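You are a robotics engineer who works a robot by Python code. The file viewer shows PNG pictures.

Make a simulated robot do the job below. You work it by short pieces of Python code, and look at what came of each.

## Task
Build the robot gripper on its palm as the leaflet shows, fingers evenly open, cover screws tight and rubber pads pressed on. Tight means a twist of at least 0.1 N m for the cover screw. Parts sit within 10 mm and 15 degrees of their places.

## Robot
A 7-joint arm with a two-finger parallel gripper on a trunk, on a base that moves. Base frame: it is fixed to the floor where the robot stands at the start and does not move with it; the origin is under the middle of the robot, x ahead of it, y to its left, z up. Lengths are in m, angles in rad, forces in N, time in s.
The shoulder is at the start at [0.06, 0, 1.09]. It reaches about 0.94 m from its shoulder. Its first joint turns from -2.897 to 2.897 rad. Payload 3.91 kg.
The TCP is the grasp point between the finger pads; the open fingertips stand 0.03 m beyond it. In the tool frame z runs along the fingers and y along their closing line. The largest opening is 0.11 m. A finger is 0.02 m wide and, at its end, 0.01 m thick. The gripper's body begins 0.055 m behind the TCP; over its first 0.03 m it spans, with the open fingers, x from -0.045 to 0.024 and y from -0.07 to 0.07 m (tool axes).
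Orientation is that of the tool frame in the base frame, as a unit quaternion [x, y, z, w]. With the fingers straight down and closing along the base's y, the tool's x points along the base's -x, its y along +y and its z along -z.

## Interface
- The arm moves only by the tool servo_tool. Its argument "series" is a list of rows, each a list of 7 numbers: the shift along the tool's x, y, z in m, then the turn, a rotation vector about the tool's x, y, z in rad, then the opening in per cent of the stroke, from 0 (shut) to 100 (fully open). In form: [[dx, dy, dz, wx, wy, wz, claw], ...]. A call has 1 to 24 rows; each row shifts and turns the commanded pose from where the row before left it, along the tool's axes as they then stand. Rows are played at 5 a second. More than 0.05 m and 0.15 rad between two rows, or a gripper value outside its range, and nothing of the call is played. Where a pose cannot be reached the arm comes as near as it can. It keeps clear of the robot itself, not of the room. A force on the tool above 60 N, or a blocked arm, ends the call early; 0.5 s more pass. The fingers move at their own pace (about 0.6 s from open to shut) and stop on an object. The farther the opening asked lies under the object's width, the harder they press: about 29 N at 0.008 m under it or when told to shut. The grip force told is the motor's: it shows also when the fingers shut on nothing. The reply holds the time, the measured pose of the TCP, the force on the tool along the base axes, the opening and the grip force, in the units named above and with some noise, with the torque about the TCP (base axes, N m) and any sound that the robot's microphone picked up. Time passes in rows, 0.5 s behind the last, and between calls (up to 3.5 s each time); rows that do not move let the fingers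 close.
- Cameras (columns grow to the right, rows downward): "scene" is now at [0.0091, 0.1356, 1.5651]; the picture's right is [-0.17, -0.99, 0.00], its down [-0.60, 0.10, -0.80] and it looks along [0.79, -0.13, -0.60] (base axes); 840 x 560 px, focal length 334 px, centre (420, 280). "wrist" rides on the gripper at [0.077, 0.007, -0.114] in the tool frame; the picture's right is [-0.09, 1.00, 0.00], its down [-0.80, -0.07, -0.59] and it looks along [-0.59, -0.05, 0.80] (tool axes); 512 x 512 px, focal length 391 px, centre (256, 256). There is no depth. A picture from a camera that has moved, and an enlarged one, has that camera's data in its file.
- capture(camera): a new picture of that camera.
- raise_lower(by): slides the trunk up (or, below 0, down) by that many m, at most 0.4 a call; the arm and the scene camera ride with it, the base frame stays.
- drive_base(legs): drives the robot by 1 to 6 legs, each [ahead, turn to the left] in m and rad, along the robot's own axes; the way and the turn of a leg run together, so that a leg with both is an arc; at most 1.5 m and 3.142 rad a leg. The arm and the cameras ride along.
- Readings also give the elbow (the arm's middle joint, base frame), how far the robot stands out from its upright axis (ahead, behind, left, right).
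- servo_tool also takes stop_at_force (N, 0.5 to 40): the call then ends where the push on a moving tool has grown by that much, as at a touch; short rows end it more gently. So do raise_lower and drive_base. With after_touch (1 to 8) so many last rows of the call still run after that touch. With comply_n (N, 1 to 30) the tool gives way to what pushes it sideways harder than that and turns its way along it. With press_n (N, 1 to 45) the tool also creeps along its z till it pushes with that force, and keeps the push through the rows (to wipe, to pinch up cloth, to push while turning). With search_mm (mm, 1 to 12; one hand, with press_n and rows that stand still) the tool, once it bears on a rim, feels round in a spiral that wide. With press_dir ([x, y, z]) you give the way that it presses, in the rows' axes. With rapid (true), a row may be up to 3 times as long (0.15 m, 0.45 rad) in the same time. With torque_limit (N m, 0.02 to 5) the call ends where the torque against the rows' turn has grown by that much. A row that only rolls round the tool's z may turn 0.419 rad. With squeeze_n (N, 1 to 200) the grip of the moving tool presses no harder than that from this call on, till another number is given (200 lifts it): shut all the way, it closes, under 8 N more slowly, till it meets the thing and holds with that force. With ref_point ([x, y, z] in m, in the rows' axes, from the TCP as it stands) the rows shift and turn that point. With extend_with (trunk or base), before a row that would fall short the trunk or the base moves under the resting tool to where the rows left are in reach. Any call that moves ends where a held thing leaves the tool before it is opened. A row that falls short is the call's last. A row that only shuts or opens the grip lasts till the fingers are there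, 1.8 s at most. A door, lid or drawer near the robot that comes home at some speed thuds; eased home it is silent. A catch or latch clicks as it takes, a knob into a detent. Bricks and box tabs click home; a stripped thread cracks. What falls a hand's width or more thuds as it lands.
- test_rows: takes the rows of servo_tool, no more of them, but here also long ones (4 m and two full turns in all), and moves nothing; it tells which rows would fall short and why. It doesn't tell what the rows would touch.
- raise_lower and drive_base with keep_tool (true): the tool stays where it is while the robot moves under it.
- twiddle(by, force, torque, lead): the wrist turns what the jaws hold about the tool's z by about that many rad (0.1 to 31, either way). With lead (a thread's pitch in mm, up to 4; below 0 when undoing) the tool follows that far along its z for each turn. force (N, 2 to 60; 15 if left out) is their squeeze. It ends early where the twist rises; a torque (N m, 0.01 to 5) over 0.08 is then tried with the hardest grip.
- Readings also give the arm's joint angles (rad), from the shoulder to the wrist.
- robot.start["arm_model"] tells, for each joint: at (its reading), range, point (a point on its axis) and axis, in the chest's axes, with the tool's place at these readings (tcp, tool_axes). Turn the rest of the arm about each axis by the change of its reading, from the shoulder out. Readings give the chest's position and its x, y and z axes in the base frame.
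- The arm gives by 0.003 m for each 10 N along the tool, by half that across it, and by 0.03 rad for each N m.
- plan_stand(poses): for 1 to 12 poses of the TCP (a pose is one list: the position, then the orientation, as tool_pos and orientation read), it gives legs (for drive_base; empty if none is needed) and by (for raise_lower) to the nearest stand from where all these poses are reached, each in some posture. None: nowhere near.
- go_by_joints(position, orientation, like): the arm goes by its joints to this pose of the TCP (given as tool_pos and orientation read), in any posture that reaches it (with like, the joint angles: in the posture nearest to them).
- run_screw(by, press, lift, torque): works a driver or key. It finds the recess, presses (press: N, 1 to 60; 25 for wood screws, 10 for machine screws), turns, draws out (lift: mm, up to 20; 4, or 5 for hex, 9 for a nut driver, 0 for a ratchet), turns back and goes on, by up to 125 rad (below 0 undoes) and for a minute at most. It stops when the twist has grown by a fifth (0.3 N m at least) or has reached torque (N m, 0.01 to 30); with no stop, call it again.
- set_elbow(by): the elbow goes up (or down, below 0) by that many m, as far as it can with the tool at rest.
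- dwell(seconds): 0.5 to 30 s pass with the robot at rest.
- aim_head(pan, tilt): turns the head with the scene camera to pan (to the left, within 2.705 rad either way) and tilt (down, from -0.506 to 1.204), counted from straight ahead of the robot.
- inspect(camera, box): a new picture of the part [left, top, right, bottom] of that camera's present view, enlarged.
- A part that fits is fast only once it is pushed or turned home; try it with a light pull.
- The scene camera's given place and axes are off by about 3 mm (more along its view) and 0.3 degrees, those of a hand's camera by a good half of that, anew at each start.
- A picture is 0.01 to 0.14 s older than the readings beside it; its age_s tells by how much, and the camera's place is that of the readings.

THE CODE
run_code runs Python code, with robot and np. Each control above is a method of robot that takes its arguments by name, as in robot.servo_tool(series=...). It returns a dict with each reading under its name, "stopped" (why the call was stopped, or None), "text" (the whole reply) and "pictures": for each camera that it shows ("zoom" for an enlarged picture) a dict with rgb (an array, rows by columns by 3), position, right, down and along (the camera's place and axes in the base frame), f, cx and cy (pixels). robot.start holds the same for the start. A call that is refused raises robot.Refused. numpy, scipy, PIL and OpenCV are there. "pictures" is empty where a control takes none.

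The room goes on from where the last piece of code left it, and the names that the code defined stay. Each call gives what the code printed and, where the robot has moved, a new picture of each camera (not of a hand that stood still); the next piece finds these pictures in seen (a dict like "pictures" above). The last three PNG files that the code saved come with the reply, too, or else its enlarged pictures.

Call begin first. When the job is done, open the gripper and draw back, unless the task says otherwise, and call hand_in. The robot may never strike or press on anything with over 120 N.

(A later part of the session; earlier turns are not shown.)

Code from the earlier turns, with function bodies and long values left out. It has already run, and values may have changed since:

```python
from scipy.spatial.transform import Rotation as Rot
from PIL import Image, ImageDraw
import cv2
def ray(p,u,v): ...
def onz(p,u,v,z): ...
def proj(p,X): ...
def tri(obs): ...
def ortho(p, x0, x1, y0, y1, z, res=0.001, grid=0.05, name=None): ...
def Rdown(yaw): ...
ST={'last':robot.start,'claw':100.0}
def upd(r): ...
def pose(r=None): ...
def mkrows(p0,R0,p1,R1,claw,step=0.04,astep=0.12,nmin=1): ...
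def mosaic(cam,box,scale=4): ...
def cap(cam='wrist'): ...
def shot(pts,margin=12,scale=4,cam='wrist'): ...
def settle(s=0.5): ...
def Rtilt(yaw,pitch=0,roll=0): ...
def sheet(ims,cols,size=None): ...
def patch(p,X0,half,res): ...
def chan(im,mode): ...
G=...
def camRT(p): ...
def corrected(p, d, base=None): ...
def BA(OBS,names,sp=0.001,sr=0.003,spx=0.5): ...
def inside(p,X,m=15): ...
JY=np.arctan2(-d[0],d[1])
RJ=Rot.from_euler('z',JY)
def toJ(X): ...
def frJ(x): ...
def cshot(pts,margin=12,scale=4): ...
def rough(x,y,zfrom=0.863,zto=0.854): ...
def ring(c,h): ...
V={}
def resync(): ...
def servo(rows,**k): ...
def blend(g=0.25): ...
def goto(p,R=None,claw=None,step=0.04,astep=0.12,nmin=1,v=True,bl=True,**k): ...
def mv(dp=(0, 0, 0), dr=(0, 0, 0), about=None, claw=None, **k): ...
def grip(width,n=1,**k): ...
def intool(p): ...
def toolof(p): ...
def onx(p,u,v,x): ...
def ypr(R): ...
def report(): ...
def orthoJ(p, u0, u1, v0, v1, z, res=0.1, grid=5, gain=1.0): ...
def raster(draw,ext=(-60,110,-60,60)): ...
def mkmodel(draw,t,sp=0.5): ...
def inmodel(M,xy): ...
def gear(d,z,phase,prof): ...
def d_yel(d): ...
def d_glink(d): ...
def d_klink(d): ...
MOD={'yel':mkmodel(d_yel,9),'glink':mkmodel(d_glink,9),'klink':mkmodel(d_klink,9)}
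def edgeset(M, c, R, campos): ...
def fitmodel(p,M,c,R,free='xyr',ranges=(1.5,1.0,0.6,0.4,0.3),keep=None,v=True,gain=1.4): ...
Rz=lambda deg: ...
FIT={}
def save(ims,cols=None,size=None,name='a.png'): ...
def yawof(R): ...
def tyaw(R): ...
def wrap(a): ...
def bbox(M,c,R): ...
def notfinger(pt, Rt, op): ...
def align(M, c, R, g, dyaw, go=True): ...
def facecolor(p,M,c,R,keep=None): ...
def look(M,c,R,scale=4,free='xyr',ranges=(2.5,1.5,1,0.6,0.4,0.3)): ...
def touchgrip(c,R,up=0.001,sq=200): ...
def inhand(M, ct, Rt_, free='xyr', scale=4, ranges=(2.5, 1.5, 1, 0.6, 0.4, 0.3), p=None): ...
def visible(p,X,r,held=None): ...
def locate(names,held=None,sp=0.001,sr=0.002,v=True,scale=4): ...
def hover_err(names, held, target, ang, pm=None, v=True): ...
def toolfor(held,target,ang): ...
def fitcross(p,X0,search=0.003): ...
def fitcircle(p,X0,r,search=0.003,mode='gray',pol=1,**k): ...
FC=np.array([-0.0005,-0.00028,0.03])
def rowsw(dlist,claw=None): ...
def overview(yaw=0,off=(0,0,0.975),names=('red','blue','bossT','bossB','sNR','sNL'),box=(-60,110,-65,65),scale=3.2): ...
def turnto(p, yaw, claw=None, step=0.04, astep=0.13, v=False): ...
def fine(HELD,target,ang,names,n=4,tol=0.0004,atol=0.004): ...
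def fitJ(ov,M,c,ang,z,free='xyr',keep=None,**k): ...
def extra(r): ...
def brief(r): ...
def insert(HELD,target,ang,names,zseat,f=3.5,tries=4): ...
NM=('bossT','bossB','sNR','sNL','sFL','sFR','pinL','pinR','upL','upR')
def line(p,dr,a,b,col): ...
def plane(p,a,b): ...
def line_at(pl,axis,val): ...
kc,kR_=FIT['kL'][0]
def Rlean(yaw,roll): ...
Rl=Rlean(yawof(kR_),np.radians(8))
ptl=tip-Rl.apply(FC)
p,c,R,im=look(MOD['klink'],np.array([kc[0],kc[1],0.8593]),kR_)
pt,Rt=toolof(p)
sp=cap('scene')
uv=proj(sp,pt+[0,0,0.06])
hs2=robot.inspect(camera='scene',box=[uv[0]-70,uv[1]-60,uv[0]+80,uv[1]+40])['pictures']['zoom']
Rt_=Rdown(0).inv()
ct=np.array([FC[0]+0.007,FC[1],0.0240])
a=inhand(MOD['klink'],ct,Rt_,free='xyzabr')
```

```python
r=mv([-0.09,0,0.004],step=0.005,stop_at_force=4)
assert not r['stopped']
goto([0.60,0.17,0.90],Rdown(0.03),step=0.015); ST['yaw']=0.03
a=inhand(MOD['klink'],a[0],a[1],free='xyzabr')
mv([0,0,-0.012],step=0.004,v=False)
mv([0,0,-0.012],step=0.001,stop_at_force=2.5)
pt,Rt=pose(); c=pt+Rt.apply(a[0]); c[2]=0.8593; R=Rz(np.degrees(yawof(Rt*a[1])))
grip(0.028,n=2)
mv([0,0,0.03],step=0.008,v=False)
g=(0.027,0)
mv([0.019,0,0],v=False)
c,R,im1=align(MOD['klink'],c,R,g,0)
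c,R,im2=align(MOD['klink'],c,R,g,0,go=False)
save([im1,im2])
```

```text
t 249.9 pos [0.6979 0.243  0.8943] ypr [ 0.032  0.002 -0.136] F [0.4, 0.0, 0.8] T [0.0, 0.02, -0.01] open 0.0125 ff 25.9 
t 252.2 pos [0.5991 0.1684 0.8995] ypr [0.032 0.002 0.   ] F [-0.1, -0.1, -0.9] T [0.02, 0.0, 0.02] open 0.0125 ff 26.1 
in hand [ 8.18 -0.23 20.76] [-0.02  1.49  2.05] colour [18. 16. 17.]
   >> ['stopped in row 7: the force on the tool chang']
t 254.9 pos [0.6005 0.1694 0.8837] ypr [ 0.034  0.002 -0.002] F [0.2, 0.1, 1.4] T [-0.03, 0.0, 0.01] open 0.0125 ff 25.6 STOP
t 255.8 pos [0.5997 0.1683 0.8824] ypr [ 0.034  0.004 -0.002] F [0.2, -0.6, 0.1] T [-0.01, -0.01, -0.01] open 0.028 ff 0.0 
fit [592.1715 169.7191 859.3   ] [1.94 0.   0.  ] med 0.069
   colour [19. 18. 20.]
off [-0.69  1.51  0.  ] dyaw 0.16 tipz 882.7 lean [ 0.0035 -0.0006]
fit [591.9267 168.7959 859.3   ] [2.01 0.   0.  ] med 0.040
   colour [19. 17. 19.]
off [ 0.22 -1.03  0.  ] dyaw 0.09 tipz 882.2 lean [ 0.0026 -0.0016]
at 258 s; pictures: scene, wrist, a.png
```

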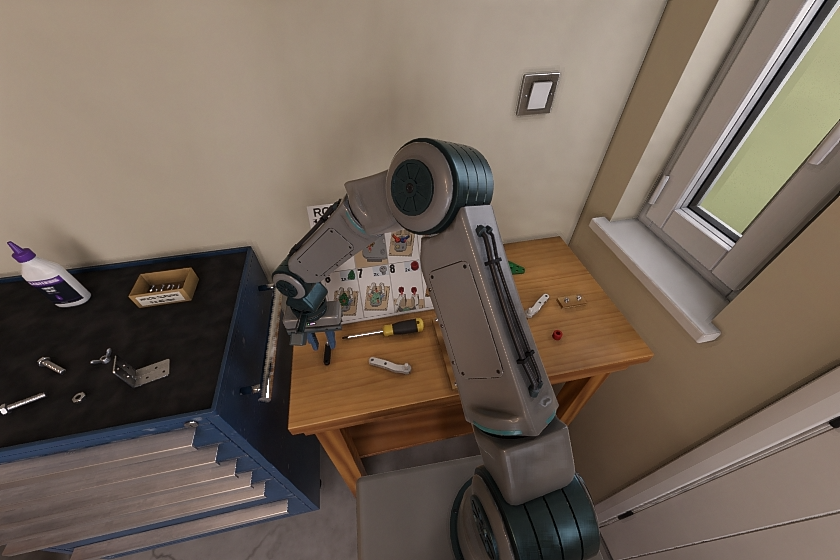

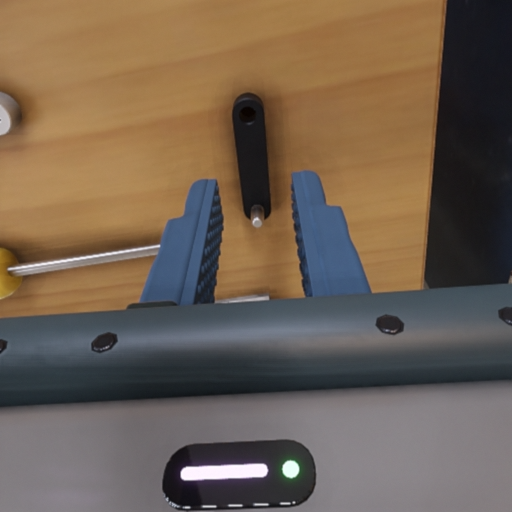

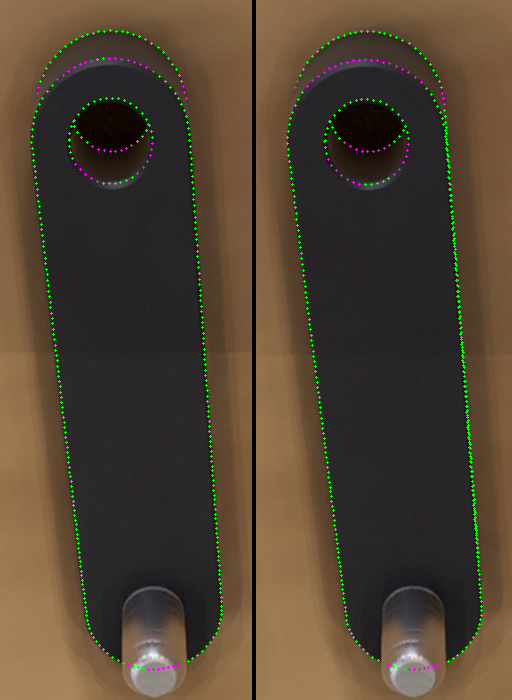

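```python
mv([0,-0.0007,0],v=False)
touchgrip(c,R,up=0.0015)
Rt_=Rdown(0).inv(); ct=np.array([FC[0]+0.027,FC[1],0.0212])
mv([0,0,0.03],step=0.01,v=False)
ct,Rt_,im2=inhand(MOD['klink'],ct,Rt_); _=inhand(MOD['klink'],ct,Rt_,free='xyzr')
HELD=(MOD['klink'],ct,Rt_)
pt,Rt=toolfor(HELD,G['upR']+[0,0,0.004],-45)
mv([0,0,0.09],v=False)
turnto(pt*[1,1,0]+[0,0,1.0],tyaw(Rt),v=True); print(ST['last']['joint angles'],ST['last']['elbow'])
goto(pt+[0,0,0.01],Rt,step=0.012); settle()
names=['bossT','bossB','pinL','pinR','upL','sNR','sNL','sFL','sFR']
d,im,q=fine(HELD,G['upR'],-45,names,n=2)
mv([0,0,-0.01],step=0.004,v=False)
d,im,q=fine(HELD,G['upR'],-45,names)
_,_,im1=inhand(MOD['klink'],ct,Rt_)
save([im2,im1,im],3)
```

```text
>> ['stopped in row 7: the force on the tool chang']
t 261.7 pos [0.618  0.1714 0.8802] ypr [ 0.032  0.002 -0.002] F [-0.6, -0.6, 0.8] T [-0.01, 0.0, -0.02] open 0.028 ff 0.2 STOP
t 263.6 pos [0.6183 0.17   0.8806] ypr [ 0.034  0.004 -0.002] F [0.3, -0.4, -0.3] T [-0.01, -0.02, 0.02] open 0.0133 ff 4.7 
t 264.3 pos [0.6185 0.1702 0.8804] ypr [ 0.034  0.004 -0.002] F [-0.5, 0.3, -0.6] T [-0.01, -0.02, 0.01] open 0.0123 ff 26.5 
in hand [25.37 -0.22 21.2 ] [0.03 0.   0.  ] colour [15. 15. 17.]
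in hand [26.05 -0.19 19.24] [0.26 0.   0.  ] colour [16. 16. 18.]
t 268.9 pos [ 0.6317 -0.2043  0.9987] ypr [-0.654 -0.003 -0.001] F [-0.3, -0.4, 0.0] T [-0.03, 0.02, 0.01] open 0.0123 ff 26.5 
[0.686, 0.305, 0.529, 2.162, -0.234, 0.724, 0.742] [0.3731, -0.2181, 1.4426]
t 270.0 pos [ 0.6279 -0.2017  0.9606] ypr [-0.654 -0.003 -0.003] F [0.6, -0.8, 0.5] T [0.02, 0.01, -0.01] open 0.0123 ff 26.5 
locate ['bossT', 'bossB', 'pinR', 'upL', 'sNR', 'sFL'] corr [ 0.26  0.26  0.65  0.42 -0.1  -1.56] res mm [-0.09 -0.03  0.08  0.15 -0.12 -0.35  0.32  0.16 -0.   -0.03  0.03  0.02]
part bottom J [ 32.88 -10.87 929.74] yaw J -44.99 err J [-0.68  1.79] lean [-0.27 -0.03]
part bottom J [ 32.15  -9.48 929.67] yaw J -44.99 err J [0.05 0.4 ] lean [-0.25 -0.08]
locate ['bossT', 'bossB', 'pinR', 'upL', 'sNR', 'sFL'] corr [ 2.12  1.18  0.82  0.38 -0.19 -0.9 ] res mm [-0.04 -0.01  0.09  0.18 -0.02 -0.34 -0.17 -0.01 -0.01 -0.03  0.04  0.02]
part bottom J [ 32.51  -8.52 919.26] yaw J -44.99 err J [-0.31 -0.56] lean [-0.18 -0.06]
part bottom J [ 32.14  -9.39 919.38] yaw J -44.97 err J [0.06 0.31] lean [-0.27 -0.01]
in hand [25.29 -0.39 21.2 ] [0.17 0.   0.  ] colour [23. 23. 25.]
at 272 s; pictures: scene, wrist, a.png
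```

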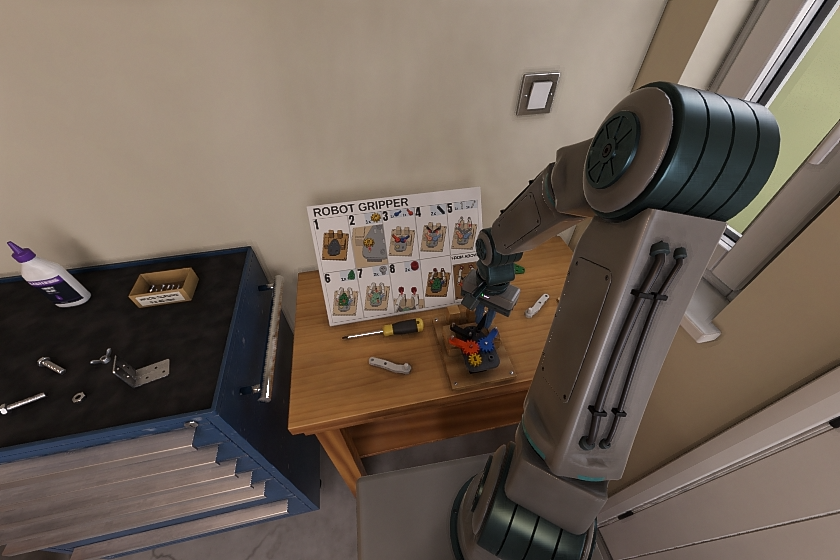

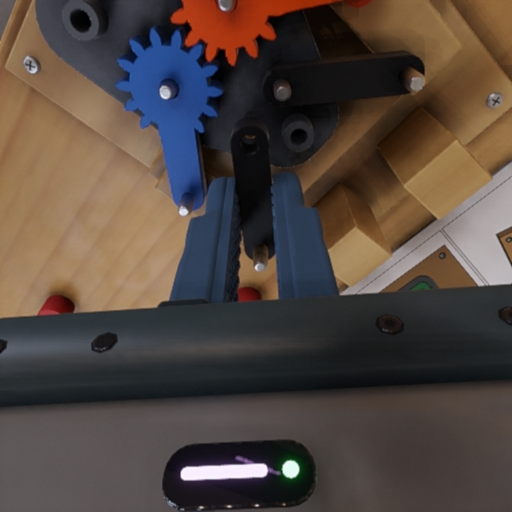

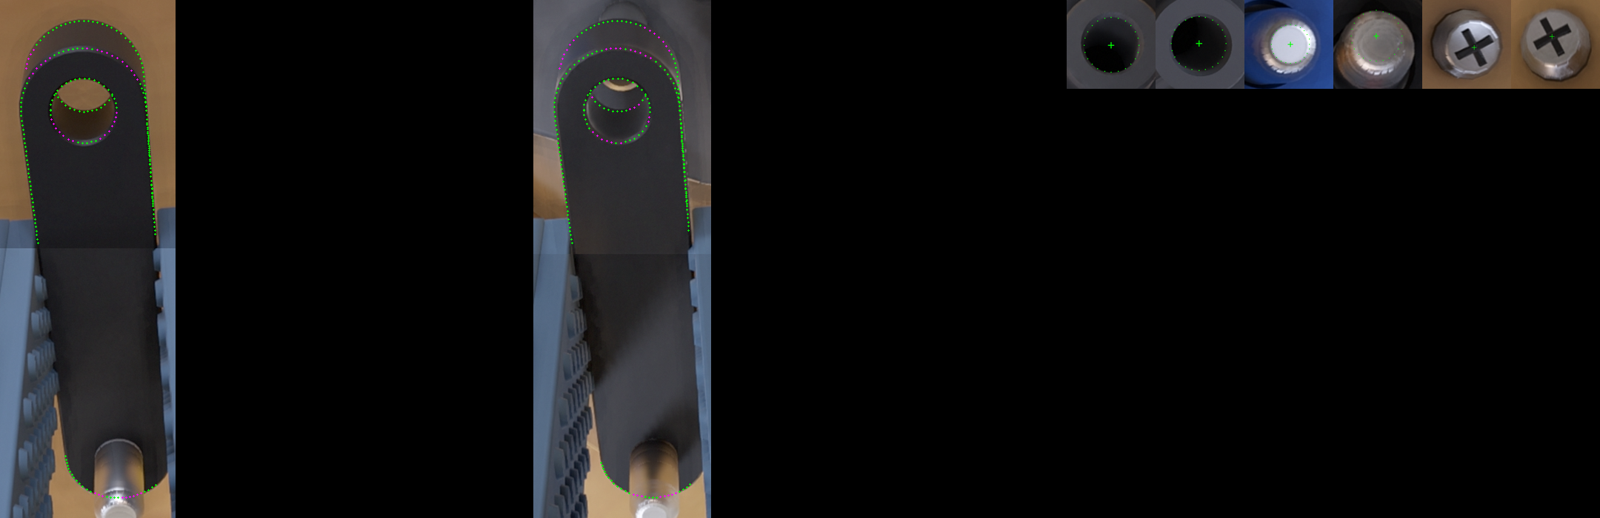

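```python
ok=insert(HELD,G['upR'],-45,names,0.9)
if ok:
    m0=cshot([G['upR'],G['blue'],G['pinR']],margin=30,scale=4); q,_=locate(names); m0.update({k:q[k] for k in ('position','right','down','along')})
    fitJ(m0,MOD['glink'],G['pinR'],-47,0.9094,keep=notfinger(*toolof(m0),0.0125))
    grip(0.0162,n=2,squeeze_n=3)
    m1=cshot([G['upR'],G['blue'],G['pinR']],margin=30,scale=4); q,_=locate(names); m1.update({k:q[k] for k in ('position','right','down','along')})
    fitJ(m1,MOD['glink'],G['pinR'],-47,0.9094,keep=notfinger(*toolof(m1),0.016))
    mv([0,0,0.03],step=0.004,v=False,squeeze_n=200)
    mv([0,0,0.02],v=False)
    ov=overview(off=(0.015,0,0.98),box=(-30,80,-60,60),names=NM); ST['yaw']=JY
    def links(ov,a=(50,-47,45,-45)):
        out=[]
        for m,n,an in [('glink','pinL',a[0]),('glink','pinR',a[1]),('klink','upL',a[2]),('klink','upR',a[3])]:
            c,R,_=fitJ(ov,MOD[m],G[n],an,0.9094,ranges=(3,2,1.5,1,0.6,0.4,0.3)); out.append((c,R,toJ(c+R.apply([0.0455,0,0]))*1000))
        print('pins',[o[2][:2].round(2) for o in out],'spacing L %.2f R %.2f'%(np.linalg.norm(out[0][2]-out[2][2]),np.linalg.norm(out[1][2]-out[3][2])))
        return out
    LK=links(ov)
    save([m1['rgb'],orthoJ(ov,-45,80,-65,65,909.4,res=0.18,grid=10)],size=700)
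```

```text
>> ['stopped in row 10: the force on the tool chan']
t 274.8 pos [ 0.627  -0.1999  0.9438] ypr [-0.654 -0.003 -0.003] F [-0.6, -0.4, -0.6] T [-0.01, -0.02, 0.01] open 0.0123 ff 26.3 STOP
part bottom J [ 32.23  -9.1  912.65] yaw J -44.98 err J [-0.03  0.02] lean [-0.26 -0.02]
   >> ['stopped in row 16: the force on the tool chan']
t 278.4 pos [ 0.629  -0.1995  0.9316] ypr [-0.654  0.002  0.006] F [0.0, -1.1, 0.2] T [0.01, 0.0, 0.0] open 0.0123 ff 26.6 STOP
part bottom J [ 32.47  -8.93 899.94] yaw J -44.91 err J [-0.27 -0.15] lean [0.04 0.32]
seated
locate ['bossT', 'bossB', 'pinL', 'pinR', 'upL', 'sNR'] corr [ 0.47 -0.16  1.04 -0.26  1.2  -0.76] res mm [-0.01 -0.    0.02  0.14 -0.08 -0.3  -0.07 -0.38  0.62  0.14 -0.02 -0.  ]
J [  0.17 -17.9  909.4 ] ang -47.06
t 279.6 pos [ 0.629  -0.1994  0.9313] ypr [-0.654  0.002  0.006] F [-0.4, 0.0, -0.3] T [0.0, 0.05, -0.01] open 0.0189 ff 0.1 
locate ['bossT', 'bossB', 'pinL', 'pinR', 'upL', 'sNR'] corr [ 0.51 -0.12  1.06 -0.32  1.41 -0.91] res mm [-0.01 -0.    0.02  0.14 -0.07 -0.31 -0.05 -0.38  0.64  0.17 -0.03 -0.  ]
J [ -0.32 -18.1  909.4 ] ang -49.65
locate ['bossT', 'bossB', 'sFL', 'sFR', 'pinL', 'pinR', 'upL', 'upR'] corr [-0.54 -0.   -0.05  0.81  0.55  0.41] res mm [ 0.   -0.01 -0.01  0.16 -0.03 -0.    0.03 -0.   -0.02 -0.08 -0.07 -0.04  0.05 -0.05  0.05 -0.03]
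J [ -0.12  17.71 909.4 ] ang 50.49
J [ -0.08 -18.02 909.4 ] ang -49.72
J [ 32.21   8.78 909.4 ] ang 45.90
J [ 32.31  -8.8  909.4 ] ang -44.80
pins [array([28.83, 52.82]), array([ 29.34, -52.73]), array([63.88, 41.45]), array([ 64.6 , -40.87])] spacing L 36.85 R 37.20
at 285 s; pictures: scene, wrist, a.png
```

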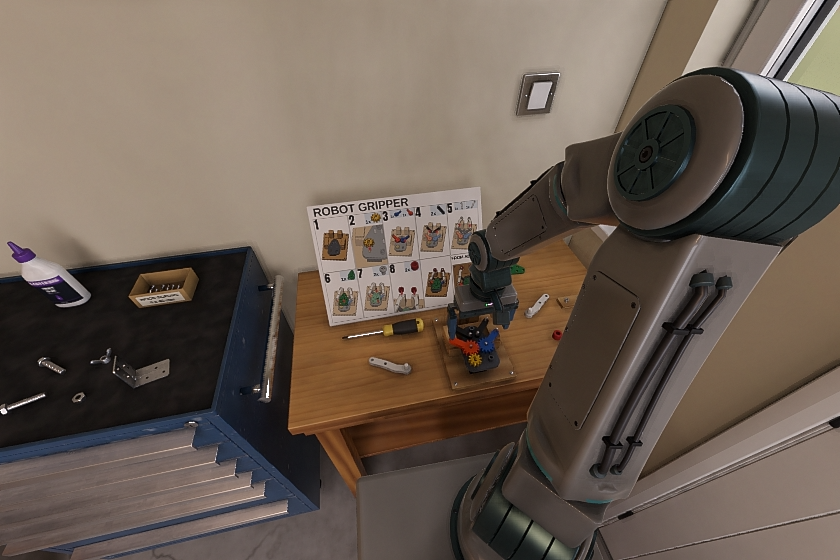

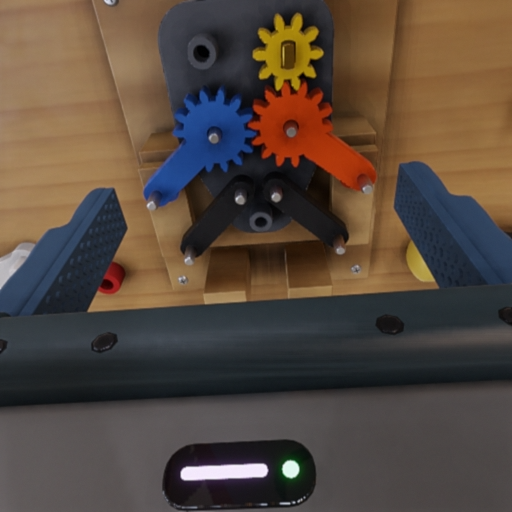

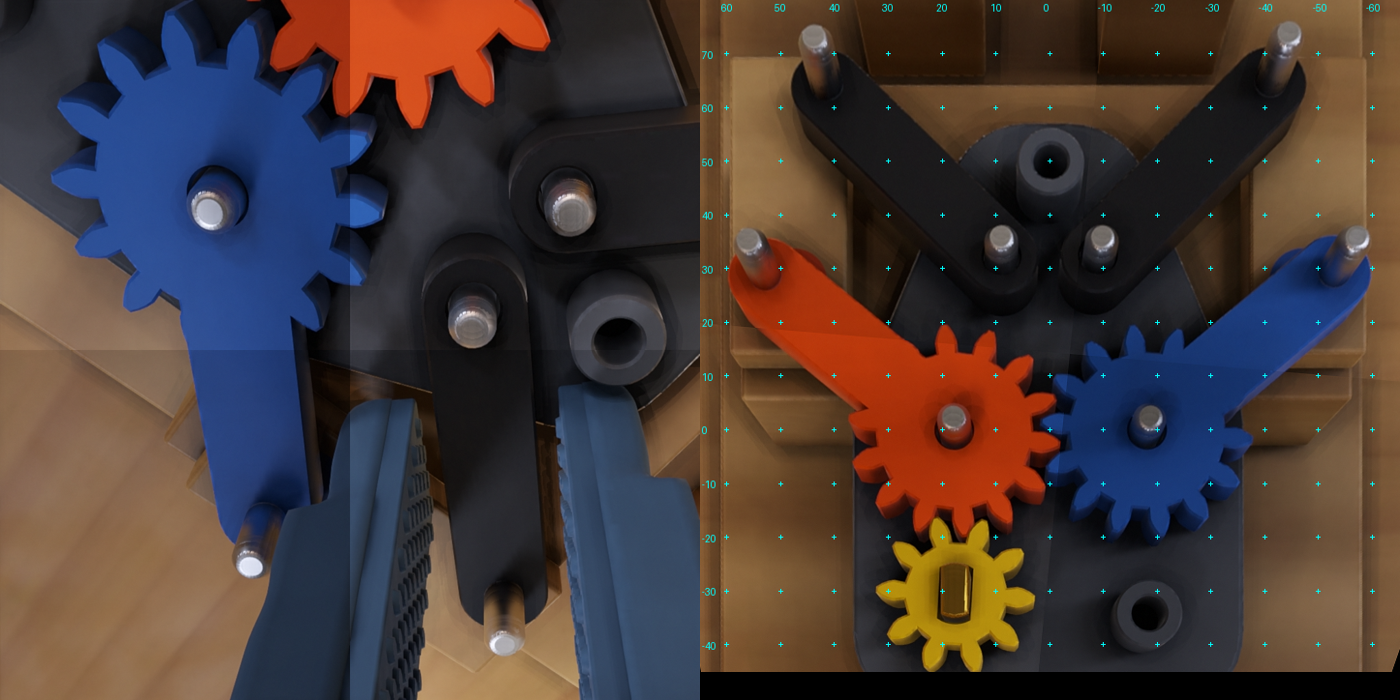

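```python
def locshot(pts,names,margin=30,scale=4,v=False):
    m=cshot(pts,margin=margin,scale=scale); q,_=locate(names,v=v); m.update({k:q[k] for k in ('position','right','down','along')}); return m
def setarm(model,pin,cur,want,names,n=3):
    c0=G[pin].copy(); Rw=Rz(want)*RJ; tgt=c0+Rw.apply([0.0455,0,0]); tgt[2]=0.9135
    Rt=Rdown(JY+np.radians(want)); pt=tgt-Rt.apply(FC)
    turnto(pt+[0,0,0.035],tyaw(Rt),claw=22/1.1); goto(pt+[0,0,0.018],Rt,step=0.008,v=False); settle()
    q,_=locate(names,v=False); p_,R_=toolof(q); d=tgt-(p_+R_.apply(FC)); print('tip err',d*1000)
    mv(d*[1,1,0],v=False)
    r=mv([0,0,d[2]],step=0.003,stop_at_force=3)
    if r['stopped']: return None
    grip(0,n=2,squeeze_n=2)
    ang=want
    for k in range(n):
        m=locshot(bbox(MOD[model],c0*[1,1,0]+[0,0,0.9094],Rw),names,margin=8)
        c,R,im=fitJ(m,MOD[model],c0,ang,0.9094,keep=notfinger(*toolof(m),0.006),ranges=(2,1.5,1,0.6,0.4,0.3)); ang=np.degrees(wrap(yawof(R)-JY))
        e=(tgt-(c+R.apply([0.0455,0,0])))@Rw.apply([0,1,0]); print('pin err mm %.2f'%(e*1000))
        if abs(e)<0.0003 or k==n-1: break
        mv(Rw.apply([0,e*0.8,0]),v=False)
    grip(0.016,n=2,squeeze_n=200)
    mv([0,0,0.03],step=0.006,v=False)
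    return im
NS=['bossT','bossB','sNR','sNL','sFL','sFR','pinL','pinR','upL','upR']
im=setarm('glink','pinL',50.5,45,NS)
save([im])
```

```text
tip err [ -0.0046  -0.1355 -15.8208]
t 289.8 pos [ 0.5996 -0.1261  0.9458] ypr [ 0.916  0.007 -0.001] F [-0.2, 0.3, -0.1] T [0.03, -0.02, 0.01] open 0.0217 ff 0.1 
t 291.8 pos [ 0.5995 -0.1261  0.9456] ypr [ 0.918 -0.001  0.002] F [-0.2, -0.4, 0.6] T [0.0, 0.02, 0.01] open 0.0053 ff 2.9 
J [  0.22  17.72 909.4 ] ang 45.73
pin err mm -0.47
J [  0.23  17.72 909.4 ] ang 45.73
pin err mm -0.46
J [  0.22  17.73 909.4 ] ang 45.72
pin err mm -0.47
t 293.2 pos [ 0.5995 -0.1261  0.9455] ypr [ 0.918 -0.001  0.002] F [0.3, -0.3, 0.2] T [-0.01, 0.02, -0.02] open 0.0152 ff 0.2
at 295 s; pictures: scene, wrist, a.png
```

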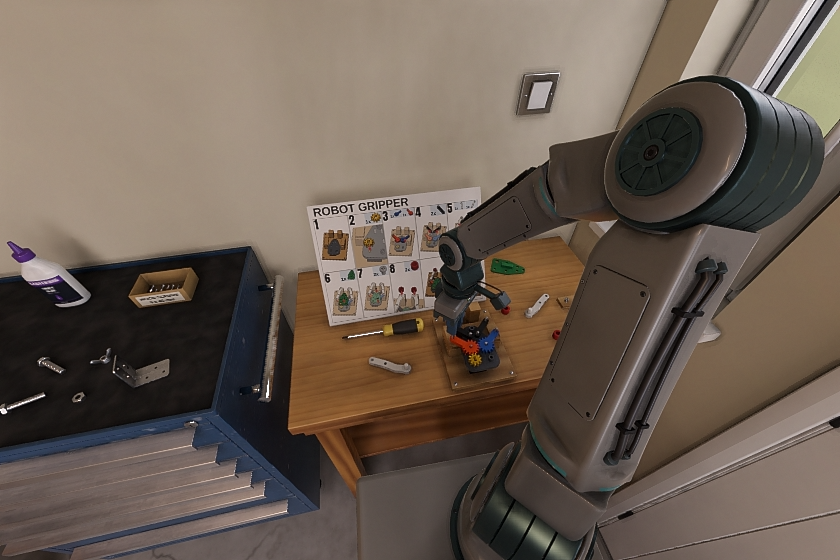

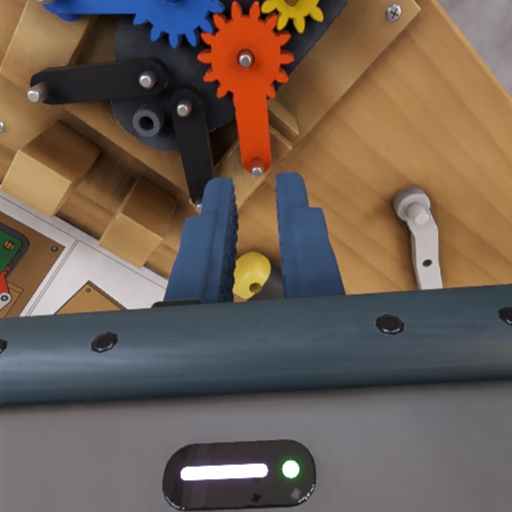

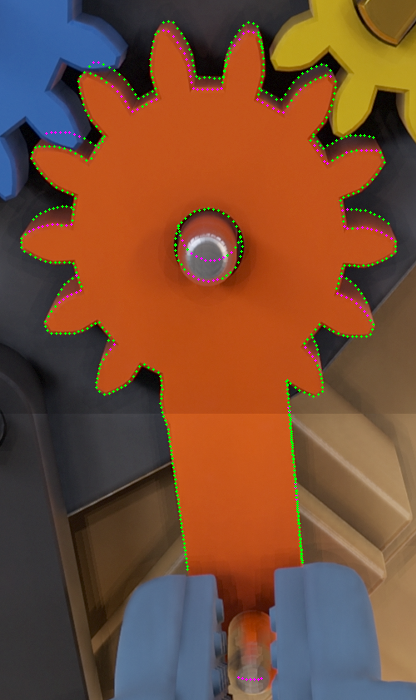

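```python
mv([0,0,0.01],v=False)
im=setarm('glink','pinR',-48,-45,NS)
mv([0,0,0.01],v=False)
ov=overview(off=(0.015,0,0.98),box=(-30,80,-60,60),names=NM); ST['yaw']=JY
LK=links(ov,(45.7,-45,45.9,-44.8))
save([orthoJ(ov,-45,80,-65,65,909.4,res=0.18,grid=10)],size=700)
```

```text
tip err [  0.484    0.6764 -16.2774]
t 301.4 pos [ 0.6125 -0.225   0.945 ] ypr [-0.656  0.003  0.001] F [-0.2, 0.3, 0.2] T [0.03, -0.01, -0.03] open 0.0215 ff 0.0 
t 303.5 pos [ 0.6125 -0.2249  0.9448] ypr [-0.656  0.     0.   ] F [-0.4, -0.3, 0.4] T [-0.03, 0.0, 0.03] open 0.0053 ff 4.1 
J [ -0.17 -17.74 909.4 ] ang -45.36
pin err mm 0.47
J [ -0.2  -17.73 909.4 ] ang -45.35
pin err mm 0.47
J [  0.29 -17.53 909.4 ] ang -44.22
pin err mm -0.90
t 305.0 pos [ 0.6141 -0.2232  0.9451] ypr [-0.652 -0.003 -0.001] F [-0.2, -0.8, 0.5] T [-0.01, -0.04, -0.01] open 0.0155 ff 0.0 
locate ['bossT', 'bossB', 'sFL', 'sFR', 'pinL', 'pinR', 'upL', 'upR'] corr [-0.34  0.5   0.07  0.9  -0.6  -1.79] res mm [-0.   -0.02 -0.01  0.15  0.01  0.01  0.01  0.02 -0.03 -0.09 -0.11 -0.03  0.05 -0.07  0.02 -0.04]
J [  0.23  17.67 909.4 ] ang 45.72
J [  0.42 -17.67 909.4 ] ang -44.22
J [ 32.17   8.8  909.4 ] ang 45.82
J [ 32.29  -8.81 909.4 ] ang -44.81
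pins [array([32.  , 50.24]), array([ 33.03, -49.4 ]), array([63.88, 41.44]), array([ 64.57, -40.88])] spacing L 33.07 R 32.67
at 309 s; pictures: scene, wrist, a.png
```

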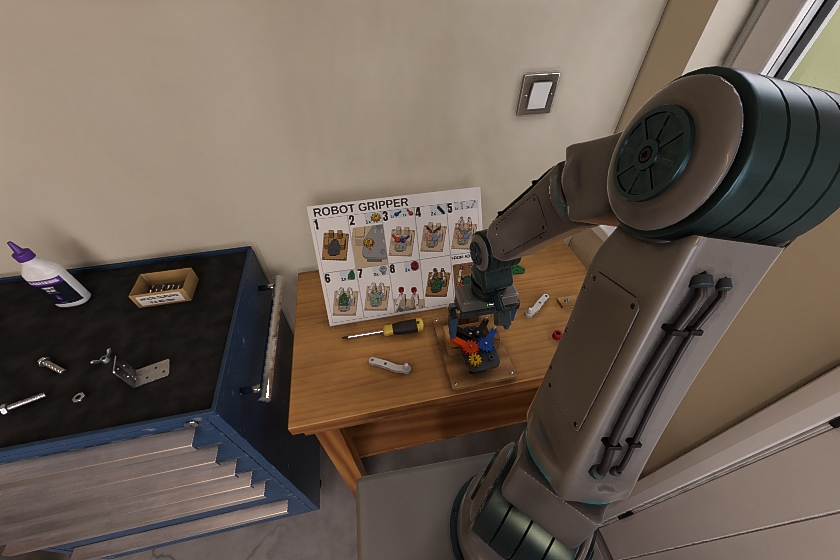

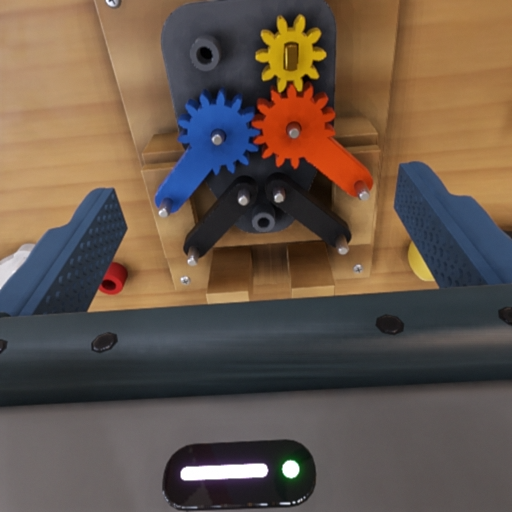

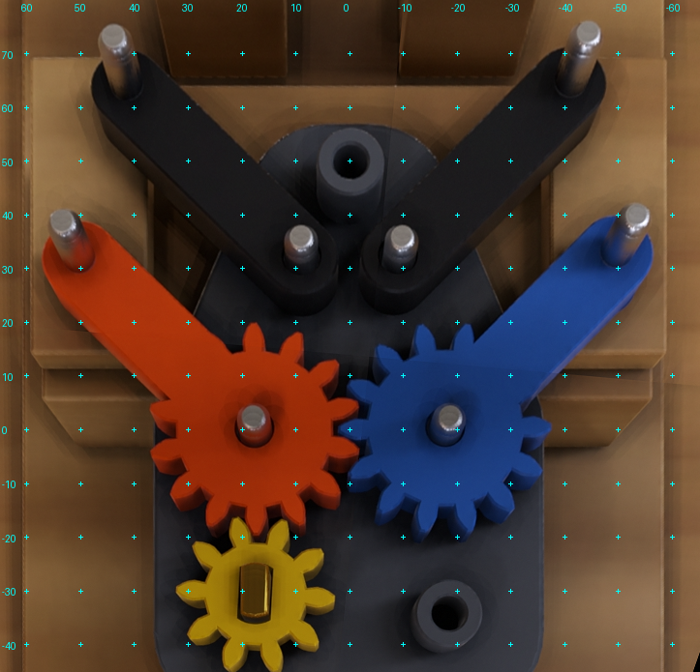

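```python
def orthoP(p,c,R,x0,x1,y0,y1,res=0.08,grid=5):
    xs=np.arange(x0,x1,res); ys=np.arange(y1,y0,-res); X,Y=np.meshgrid(xs,ys)
    W=c+R.apply(np.stack([X,Y,0*X],-1).reshape(-1,3)/1000); uv=proj(p,W).reshape(X.shape+(2,)).astype(np.float32)
    im=Image.fromarray(cv2.remap(np.ascontiguousarray(p['rgb']),uv[...,0]-0.5,uv[...,1]-0.5,cv2.INTER_CUBIC)); d=ImageDraw.Draw(im); col=(0,255,255)
    for x in np.arange(np.ceil(x0/grid)*grid,x1,grid):
        d.text(((x-x0)/res-5,2),'%g'%x,fill=col)
        for y in np.arange(np.ceil(y0/grid)*grid,y1,grid):
            a,b=(x-x0)/res,(y1-y)/res; d.line([(a-2,b),(a+2,b)],fill=(255,0,0)); d.line([(a,b-2),(a,b+2)],fill=(255,0,0))
    for y in np.arange(np.ceil(y0/grid)*grid,y1,grid): d.text((2,(y1-y)/res-5),'%g'%y,fill=col)
    return im
ims=[]
for n,p,h1,h2 in [('wL',V['wL'][0],[0.587,0.0635],[0.575,0.032]),('wL',V['wL'][1],[0.5877,0.0648],[0.5757,0.033]),('wR',V['wR'][0],[0.751,-0.4093],[0.729,-0.384])]:
    a=fitcircle(p,h1+[0.859],0.0035,0.002,'log',-1,dr=0.08); b=fitcircle(p,h2+[0.859],0.0035,0.002,'log',-1,dr=0.08)
    d=b['X']-a['X']; R=Rot.from_euler('z',np.arctan2(d[1],d[0])); print(n,a['X'],np.linalg.norm(d),a['r'],b['r'],np.degrees(yawof(R)))
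    FIT.setdefault(n,[]).append((a['X'],R)); ims.append(orthoP(p,a['X'],R,-12,102,-17,17))
save(ims,1)
```

```text
wL [0.5864 0.0631 0.859 ] 0.033281028096143535 0.003320933946031942 0.003321389388099947 -110.41697130349627
wL [0.5873 0.0644 0.859 ] 0.03364280742025801 0.003359645525400651 0.0033588049240312967 -110.39835464656792
wR [ 0.751  -0.4091  0.859 ] 0.033465831461470995 0.0033307097900210827 0.0033350142114101124 131.1286768296858
at 309 s; pictures: a.png
```

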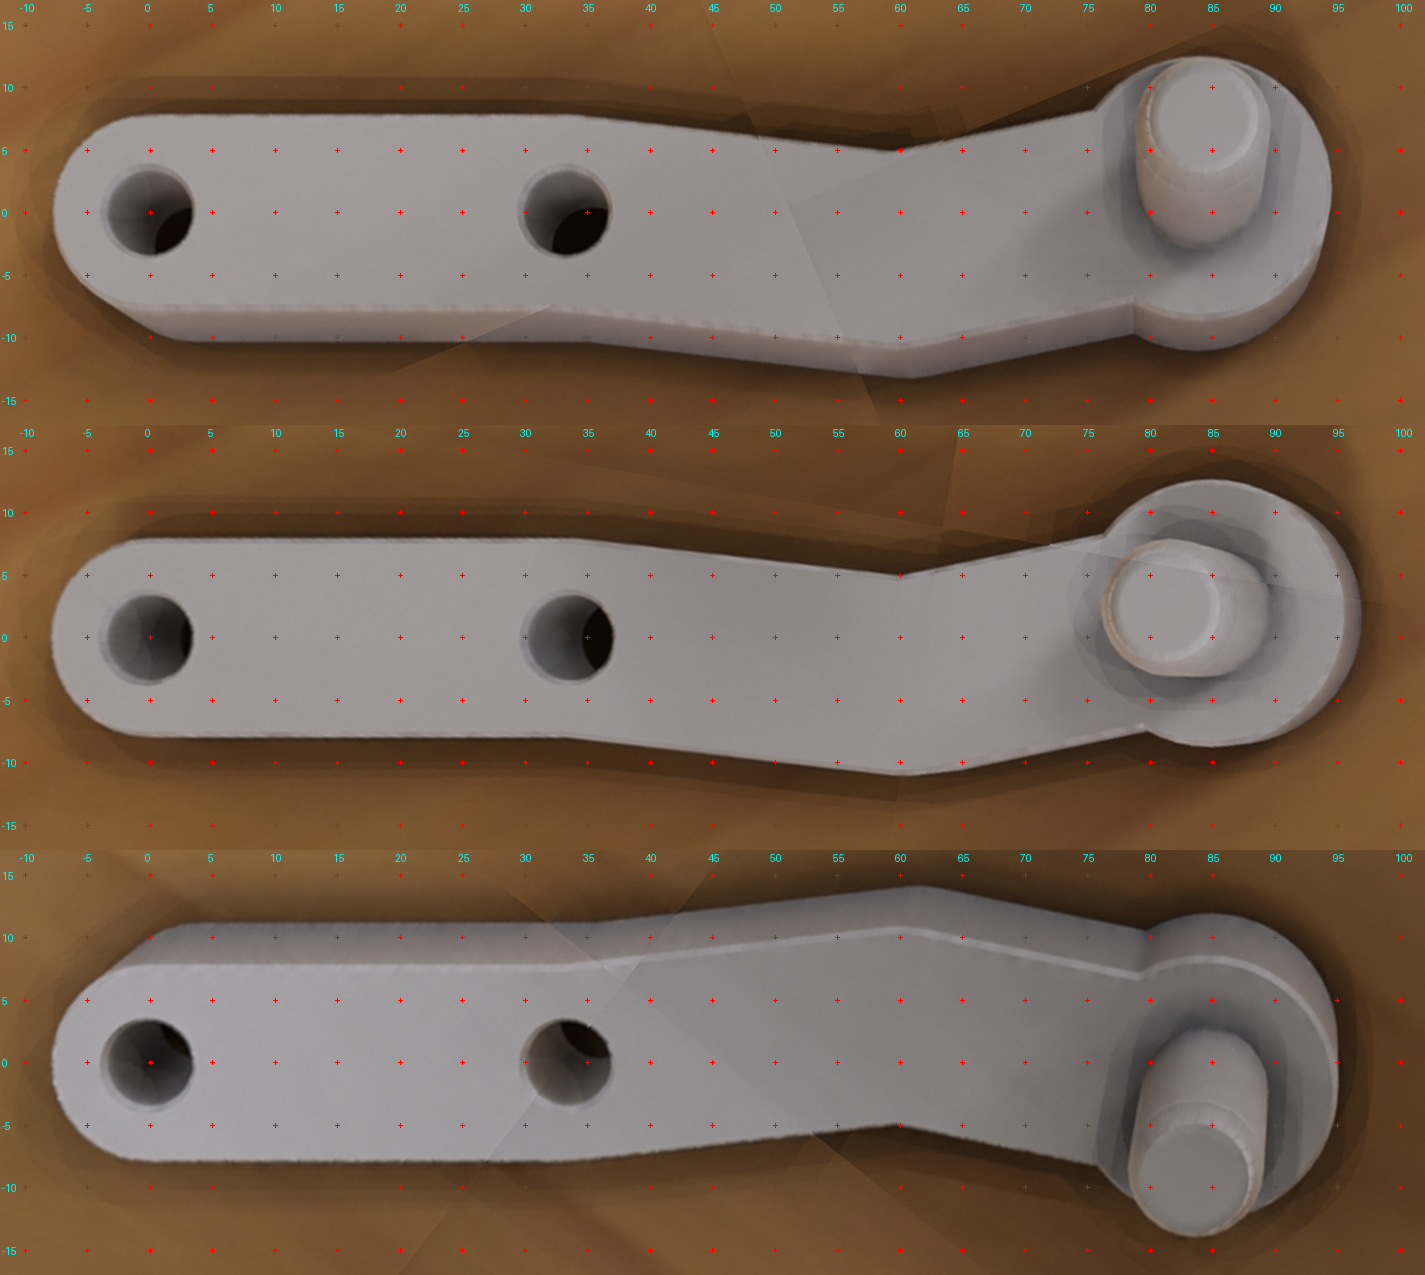

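```python
def d_fing(s):
    def f(d):
        d.bar((0,0),(33.3,0),7.8); d.bar((33.3,0),(59.8,-3.0*s),7.8); d.bar((59.8,-3*s),(84.0,2.0*s),7.8); d.circ((84.0,2.0*s),10.5); d.circ((0,0),3.5,0); d.circ((33.3,0),3.5,0)
    return f
MOD['fR']=mkmodel(d_fing(1),9.3); MOD['fL']=mkmodel(d_fing(-1),9.3)
c,R=FIT['wL'][0]; c=np.array([c[0],c[1],0.8593]); g=(0.021,0); gp=c+R.apply([g[0],g[1],0])
mv([0,0,0.02],v=False)
turnto([gp[0],gp[1],0.99],-0.6,claw=30); print(ST['last']['joint angles'],ST['last']['elbow'])
turnto([gp[0],gp[1],0.96],yawof(R),claw=30,v=True); print(ST['last']['joint angles'],ST['last']['elbow'])
goto([gp[0],gp[1],0.912],step=0.015); settle()
c,R,im1=align(MOD['fR'],c,R,g,0)
c,R,im2=align(MOD['fR'],c,R,g,0,go=False)
save([im1,im2])
```

```text
[0.131, 0.344, 0.651, 2.178, -0.319, 0.717, 1.426] [0.3959, -0.1356, 1.437]
t 314.1 pos [0.5775 0.042  0.9603] ypr [-1.926 -0.    -0.003] F [0.8, 0.9, 1.4] T [-0.02, 0.0, 0.03] open 0.0327 ff 0.1 
[-0.162, 0.358, 0.307, 2.204, -0.182, 0.606, 2.615] [0.3988, -0.0994, 1.4311]
t 315.3 pos [0.5784 0.0405 0.9118] ypr [-1.921 -0.002 -0.001] F [0.3, -0.1, 0.2] T [-0.02, -0.01, -0.02] open 0.0327 ff 0.0 
fit [585.903   63.4545 859.3   ] [-110.55    0.      0.  ] med 0.067
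   colour [140. 133. 133.]
off [1.18 2.11 0.  ] dyaw -0.41 tipz 882.1 lean [-0.0006 -0.0036]
fit [586.5571  63.5625 859.3   ] [-110.51    0.      0.  ] med 0.073
   colour [146. 139. 139.]
off [ 0.97 -1.13  0.  ] dyaw 0.13 tipz 881.8 lean [-0.0007 -0.0029]
at 316 s; pictures: scene, wrist, a.png
```

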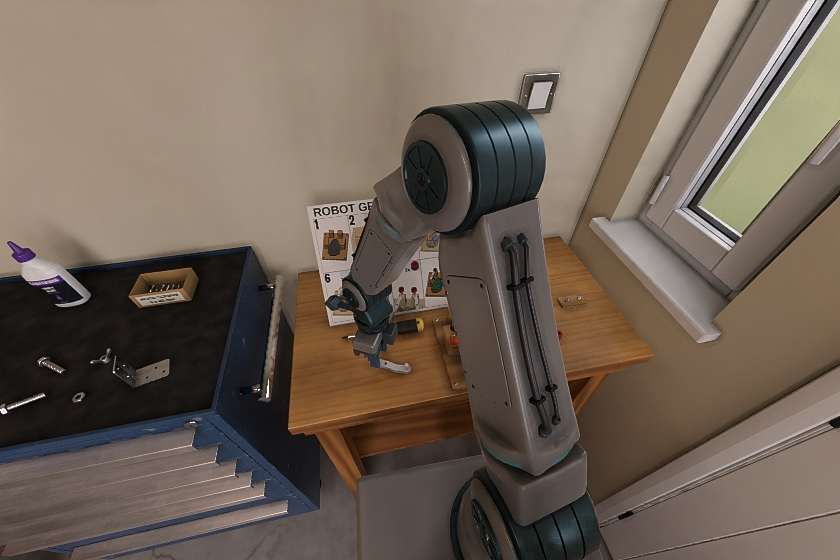

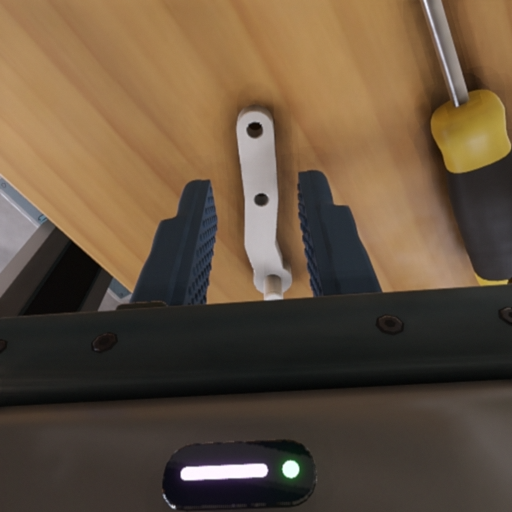

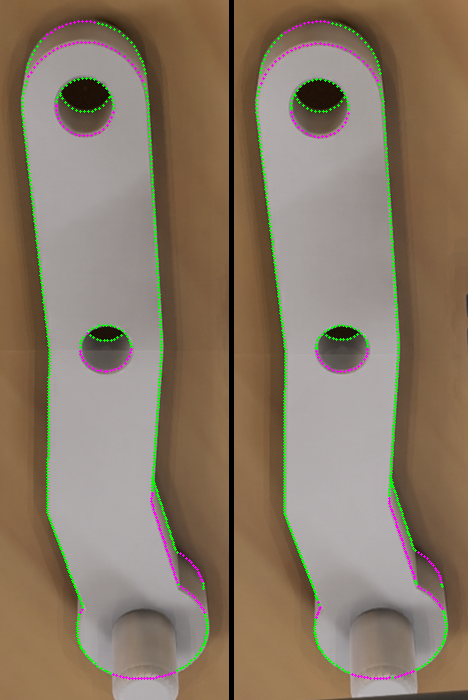

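```python
mv([0.0007,-0.0008,0],v=False)
touchgrip(c,R,up=0.0015)
Rt_=Rdown(0).inv(); ct=np.array([FC[0]+0.021,FC[1],0.0210])
mv([0,0,0.03],step=0.008,v=False)
ct,Rt_,im2=inhand(MOD['fR'],ct,Rt_); _=inhand(MOD['fR'],ct,Rt_,free='xyzabr')
HELD=(MOD['fR'],ct,Rt_)
def ftarget(a,b):
    a=a[:2];b=b[:2];d=(b-a)/np.linalg.norm(b-a); h=(a+b)/2-16.65*d; return frJ([h[0]/1000,h[1]/1000,0.9255]),np.degrees(np.arctan2(d[1],d[0]))
TG,TA=ftarget(LK[1][2],LK[3][2]); print(toJ(TG),TA)
pt,Rt=toolfor(HELD,TG+[0,0,0.004],TA)
mv([0,0,0.09],v=False)
turnto([0.58,0.0,1.005],-0.6)
turnto(pt*[1,1,0]+[0,0,1.005],tyaw(Rt),v=True); print(ST['last']['joint angles'],ST['last']['elbow'])
goto(pt+[0,0,0.008],Rt,step=0.012); settle()
d,im,q=fine(HELD,TG,TA,NS,n=2)
mv([0,0,-0.008],step=0.004,v=False)
ct,Rt_,im1=inhand(MOD['fR'],ct,Rt_); HELD=(MOD['fR'],ct,Rt_)
d,im,q=fine(HELD,TG,TA,NS)
save([im2,im1,im],3)
```

```text
>> ['stopped in row 7: the force on the tool chang']
t 319.8 pos [0.5806 0.0439 0.8804] ypr [-1.931 -0.002 -0.004] F [-0.9, -0.8, 0.4] T [-0.02, -0.03, 0.0] open 0.0327 ff 0.0 STOP
t 322.2 pos [0.5799 0.0451 0.8821] ypr [-1.929  0.001  0.003] F [-0.6, 0.1, -0.4] T [0.01, -0.01, -0.02] open 0.0151 ff 6.2 
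t 322.7 pos [0.5799 0.0452 0.8821] ypr [-1.932  0.     0.   ] F [-0.1, -0.7, 0.3] T [0.02, -0.01, -0.01] open 0.0147 ff 29.3 
in hand [19.75 -0.4  21.  ] [0.42 0.   0.  ] colour [147. 142. 145.]
in hand [20.2  -0.34 19.99] [ 0.45 -0.06  0.54] colour [140.  134.5 138. ]
[ 0.0327 -0.0495  0.9255] 15.11359929444128
t 329.6 pos [ 0.6309 -0.2161  1.0065] ypr [ 0.392 -0.001 -0.006] F [0.8, -0.4, -0.4] T [-0.01, 0.04, 0.01] open 0.0147 ff 28.6 
[0.716, 0.297, 0.527, 2.149, -0.223, 0.744, -0.346] [0.3663, -0.2217, 1.4477]
t 331.0 pos [ 0.6323 -0.2156  0.9674] ypr [ 0.389  0.001 -0.004] F [0.4, 0.2, -0.7] T [0.03, 0.0, -0.01] open 0.0147 ff 29.2 
locate ['bossT', 'sFL', 'pinL', 'pinR', 'upL', 'upR'] corr [ 0.43  0.37  0.7   0.23 -0.23 -0.69] res mm [-0.02 -0.06  0.01  0.03 -0.01  0.12 -0.03  0.1  -0.01 -0.06  0.17  0.04]
part bottom J [ 32.55 -49.57 937.15] yaw J 15.20 err J [0.18 0.09] lean [-0.   -0.25]
in hand [19.78 -0.3  21.  ] [0.2 0.  0. ] colour [141. 138. 141.]
locate ['bossT', 'sFL', 'pinL', 'pinR', 'upL', 'upR'] corr [-0.18  1.08 -0.42 -0.11  0.24 -1.13] res mm [-0.03 -0.02  0.01  0.01  0.08  0.09  0.05  0.19  0.02 -0.07 -0.06 -0.09]
part bottom J [ 33.02 -49.11 928.85] yaw J 15.05 err J [-0.29 -0.37] lean [-0.09 -0.25]
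part bottom J [ 32.79 -49.16 929.03] yaw J 15.02 err J [-0.06 -0.32] lean [-0.07 -0.25]
at 333 s; pictures: scene, wrist, a.png
```

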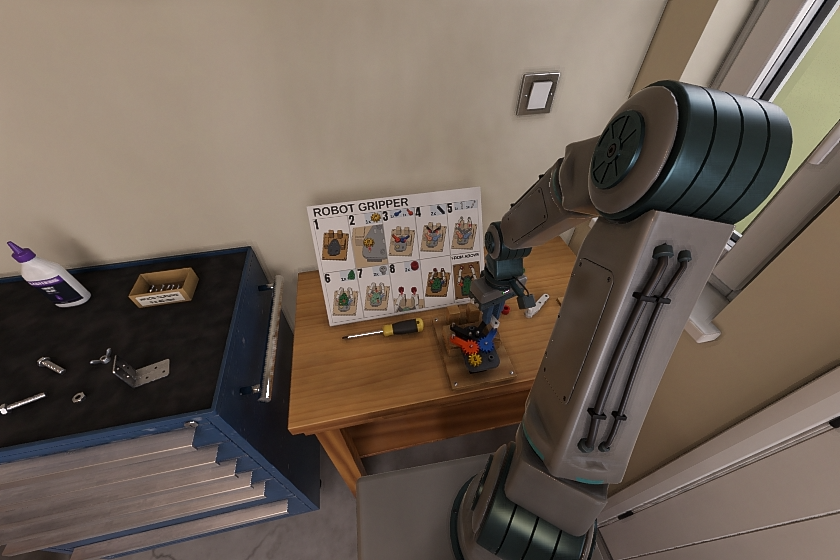

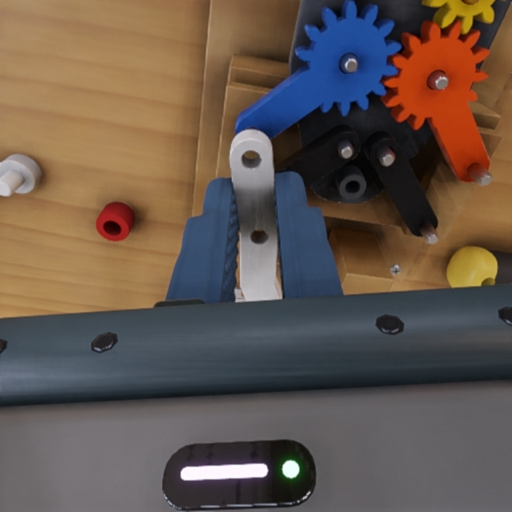

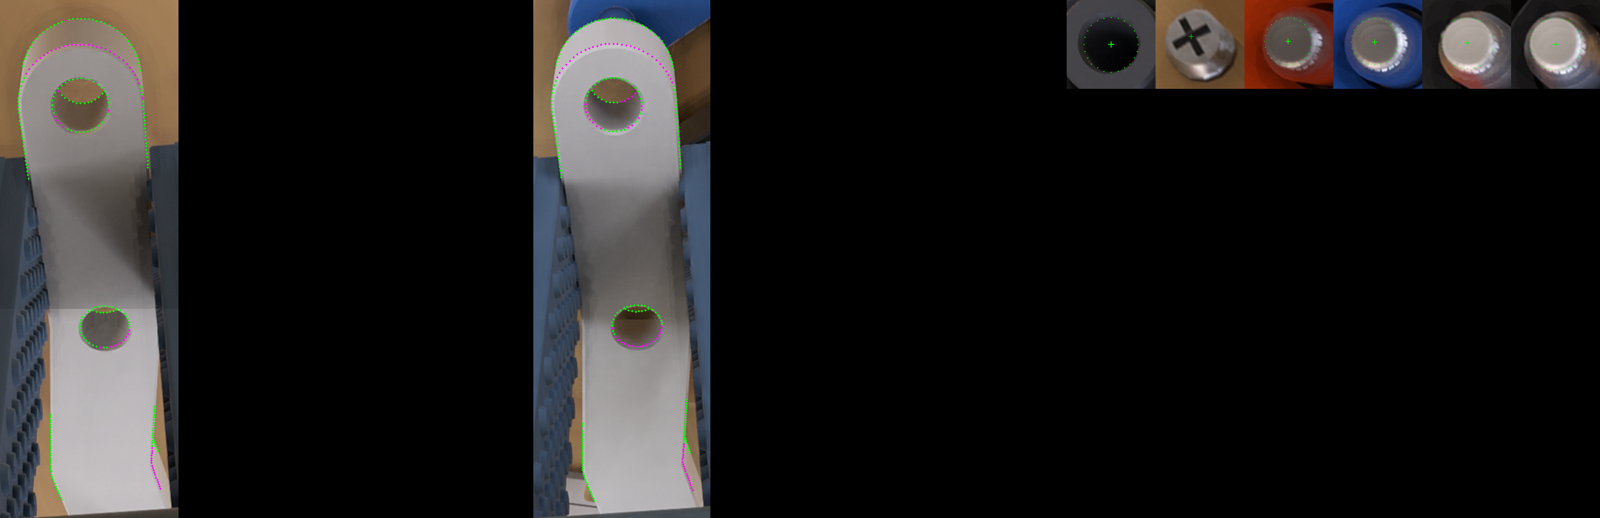

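```python
ok=insert(HELD,TG,TA,NS,0.9094)
_,_,im1=inhand(MOD['fR'],ct,Rt_,free='xyzabr')
pt,Rt=pose(); sp=cap('scene'); uv=proj(sp,pt+[0,0,-0.03]); hs2=robot.inspect(camera='scene',box=[uv[0]-45,uv[1]-30,uv[0]+45,uv[1]+30])['pictures']['zoom']
save([im1,hs2['rgb']])
```

```text
>> ['stopped in row 21: the force on the tool chan']
t 337.3 pos [ 0.632  -0.2163  0.9415] ypr [ 0.39   0.001 -0.004] F [-0.2, -0.1, 0.6] T [0.0, -0.01, 0.0] open 0.0147 ff 29.6 STOP
part bottom J [ 32.51 -50.31 910.81] yaw J 14.99 err J [0.22 0.83] lean [-0.03 -0.13]
seated
in hand [20.3  -0.19 19.71] [ 0.21  0.33 -0.13] colour [141.  138.  140.5]
at 337 s; pictures: scene, wrist, a.png
```

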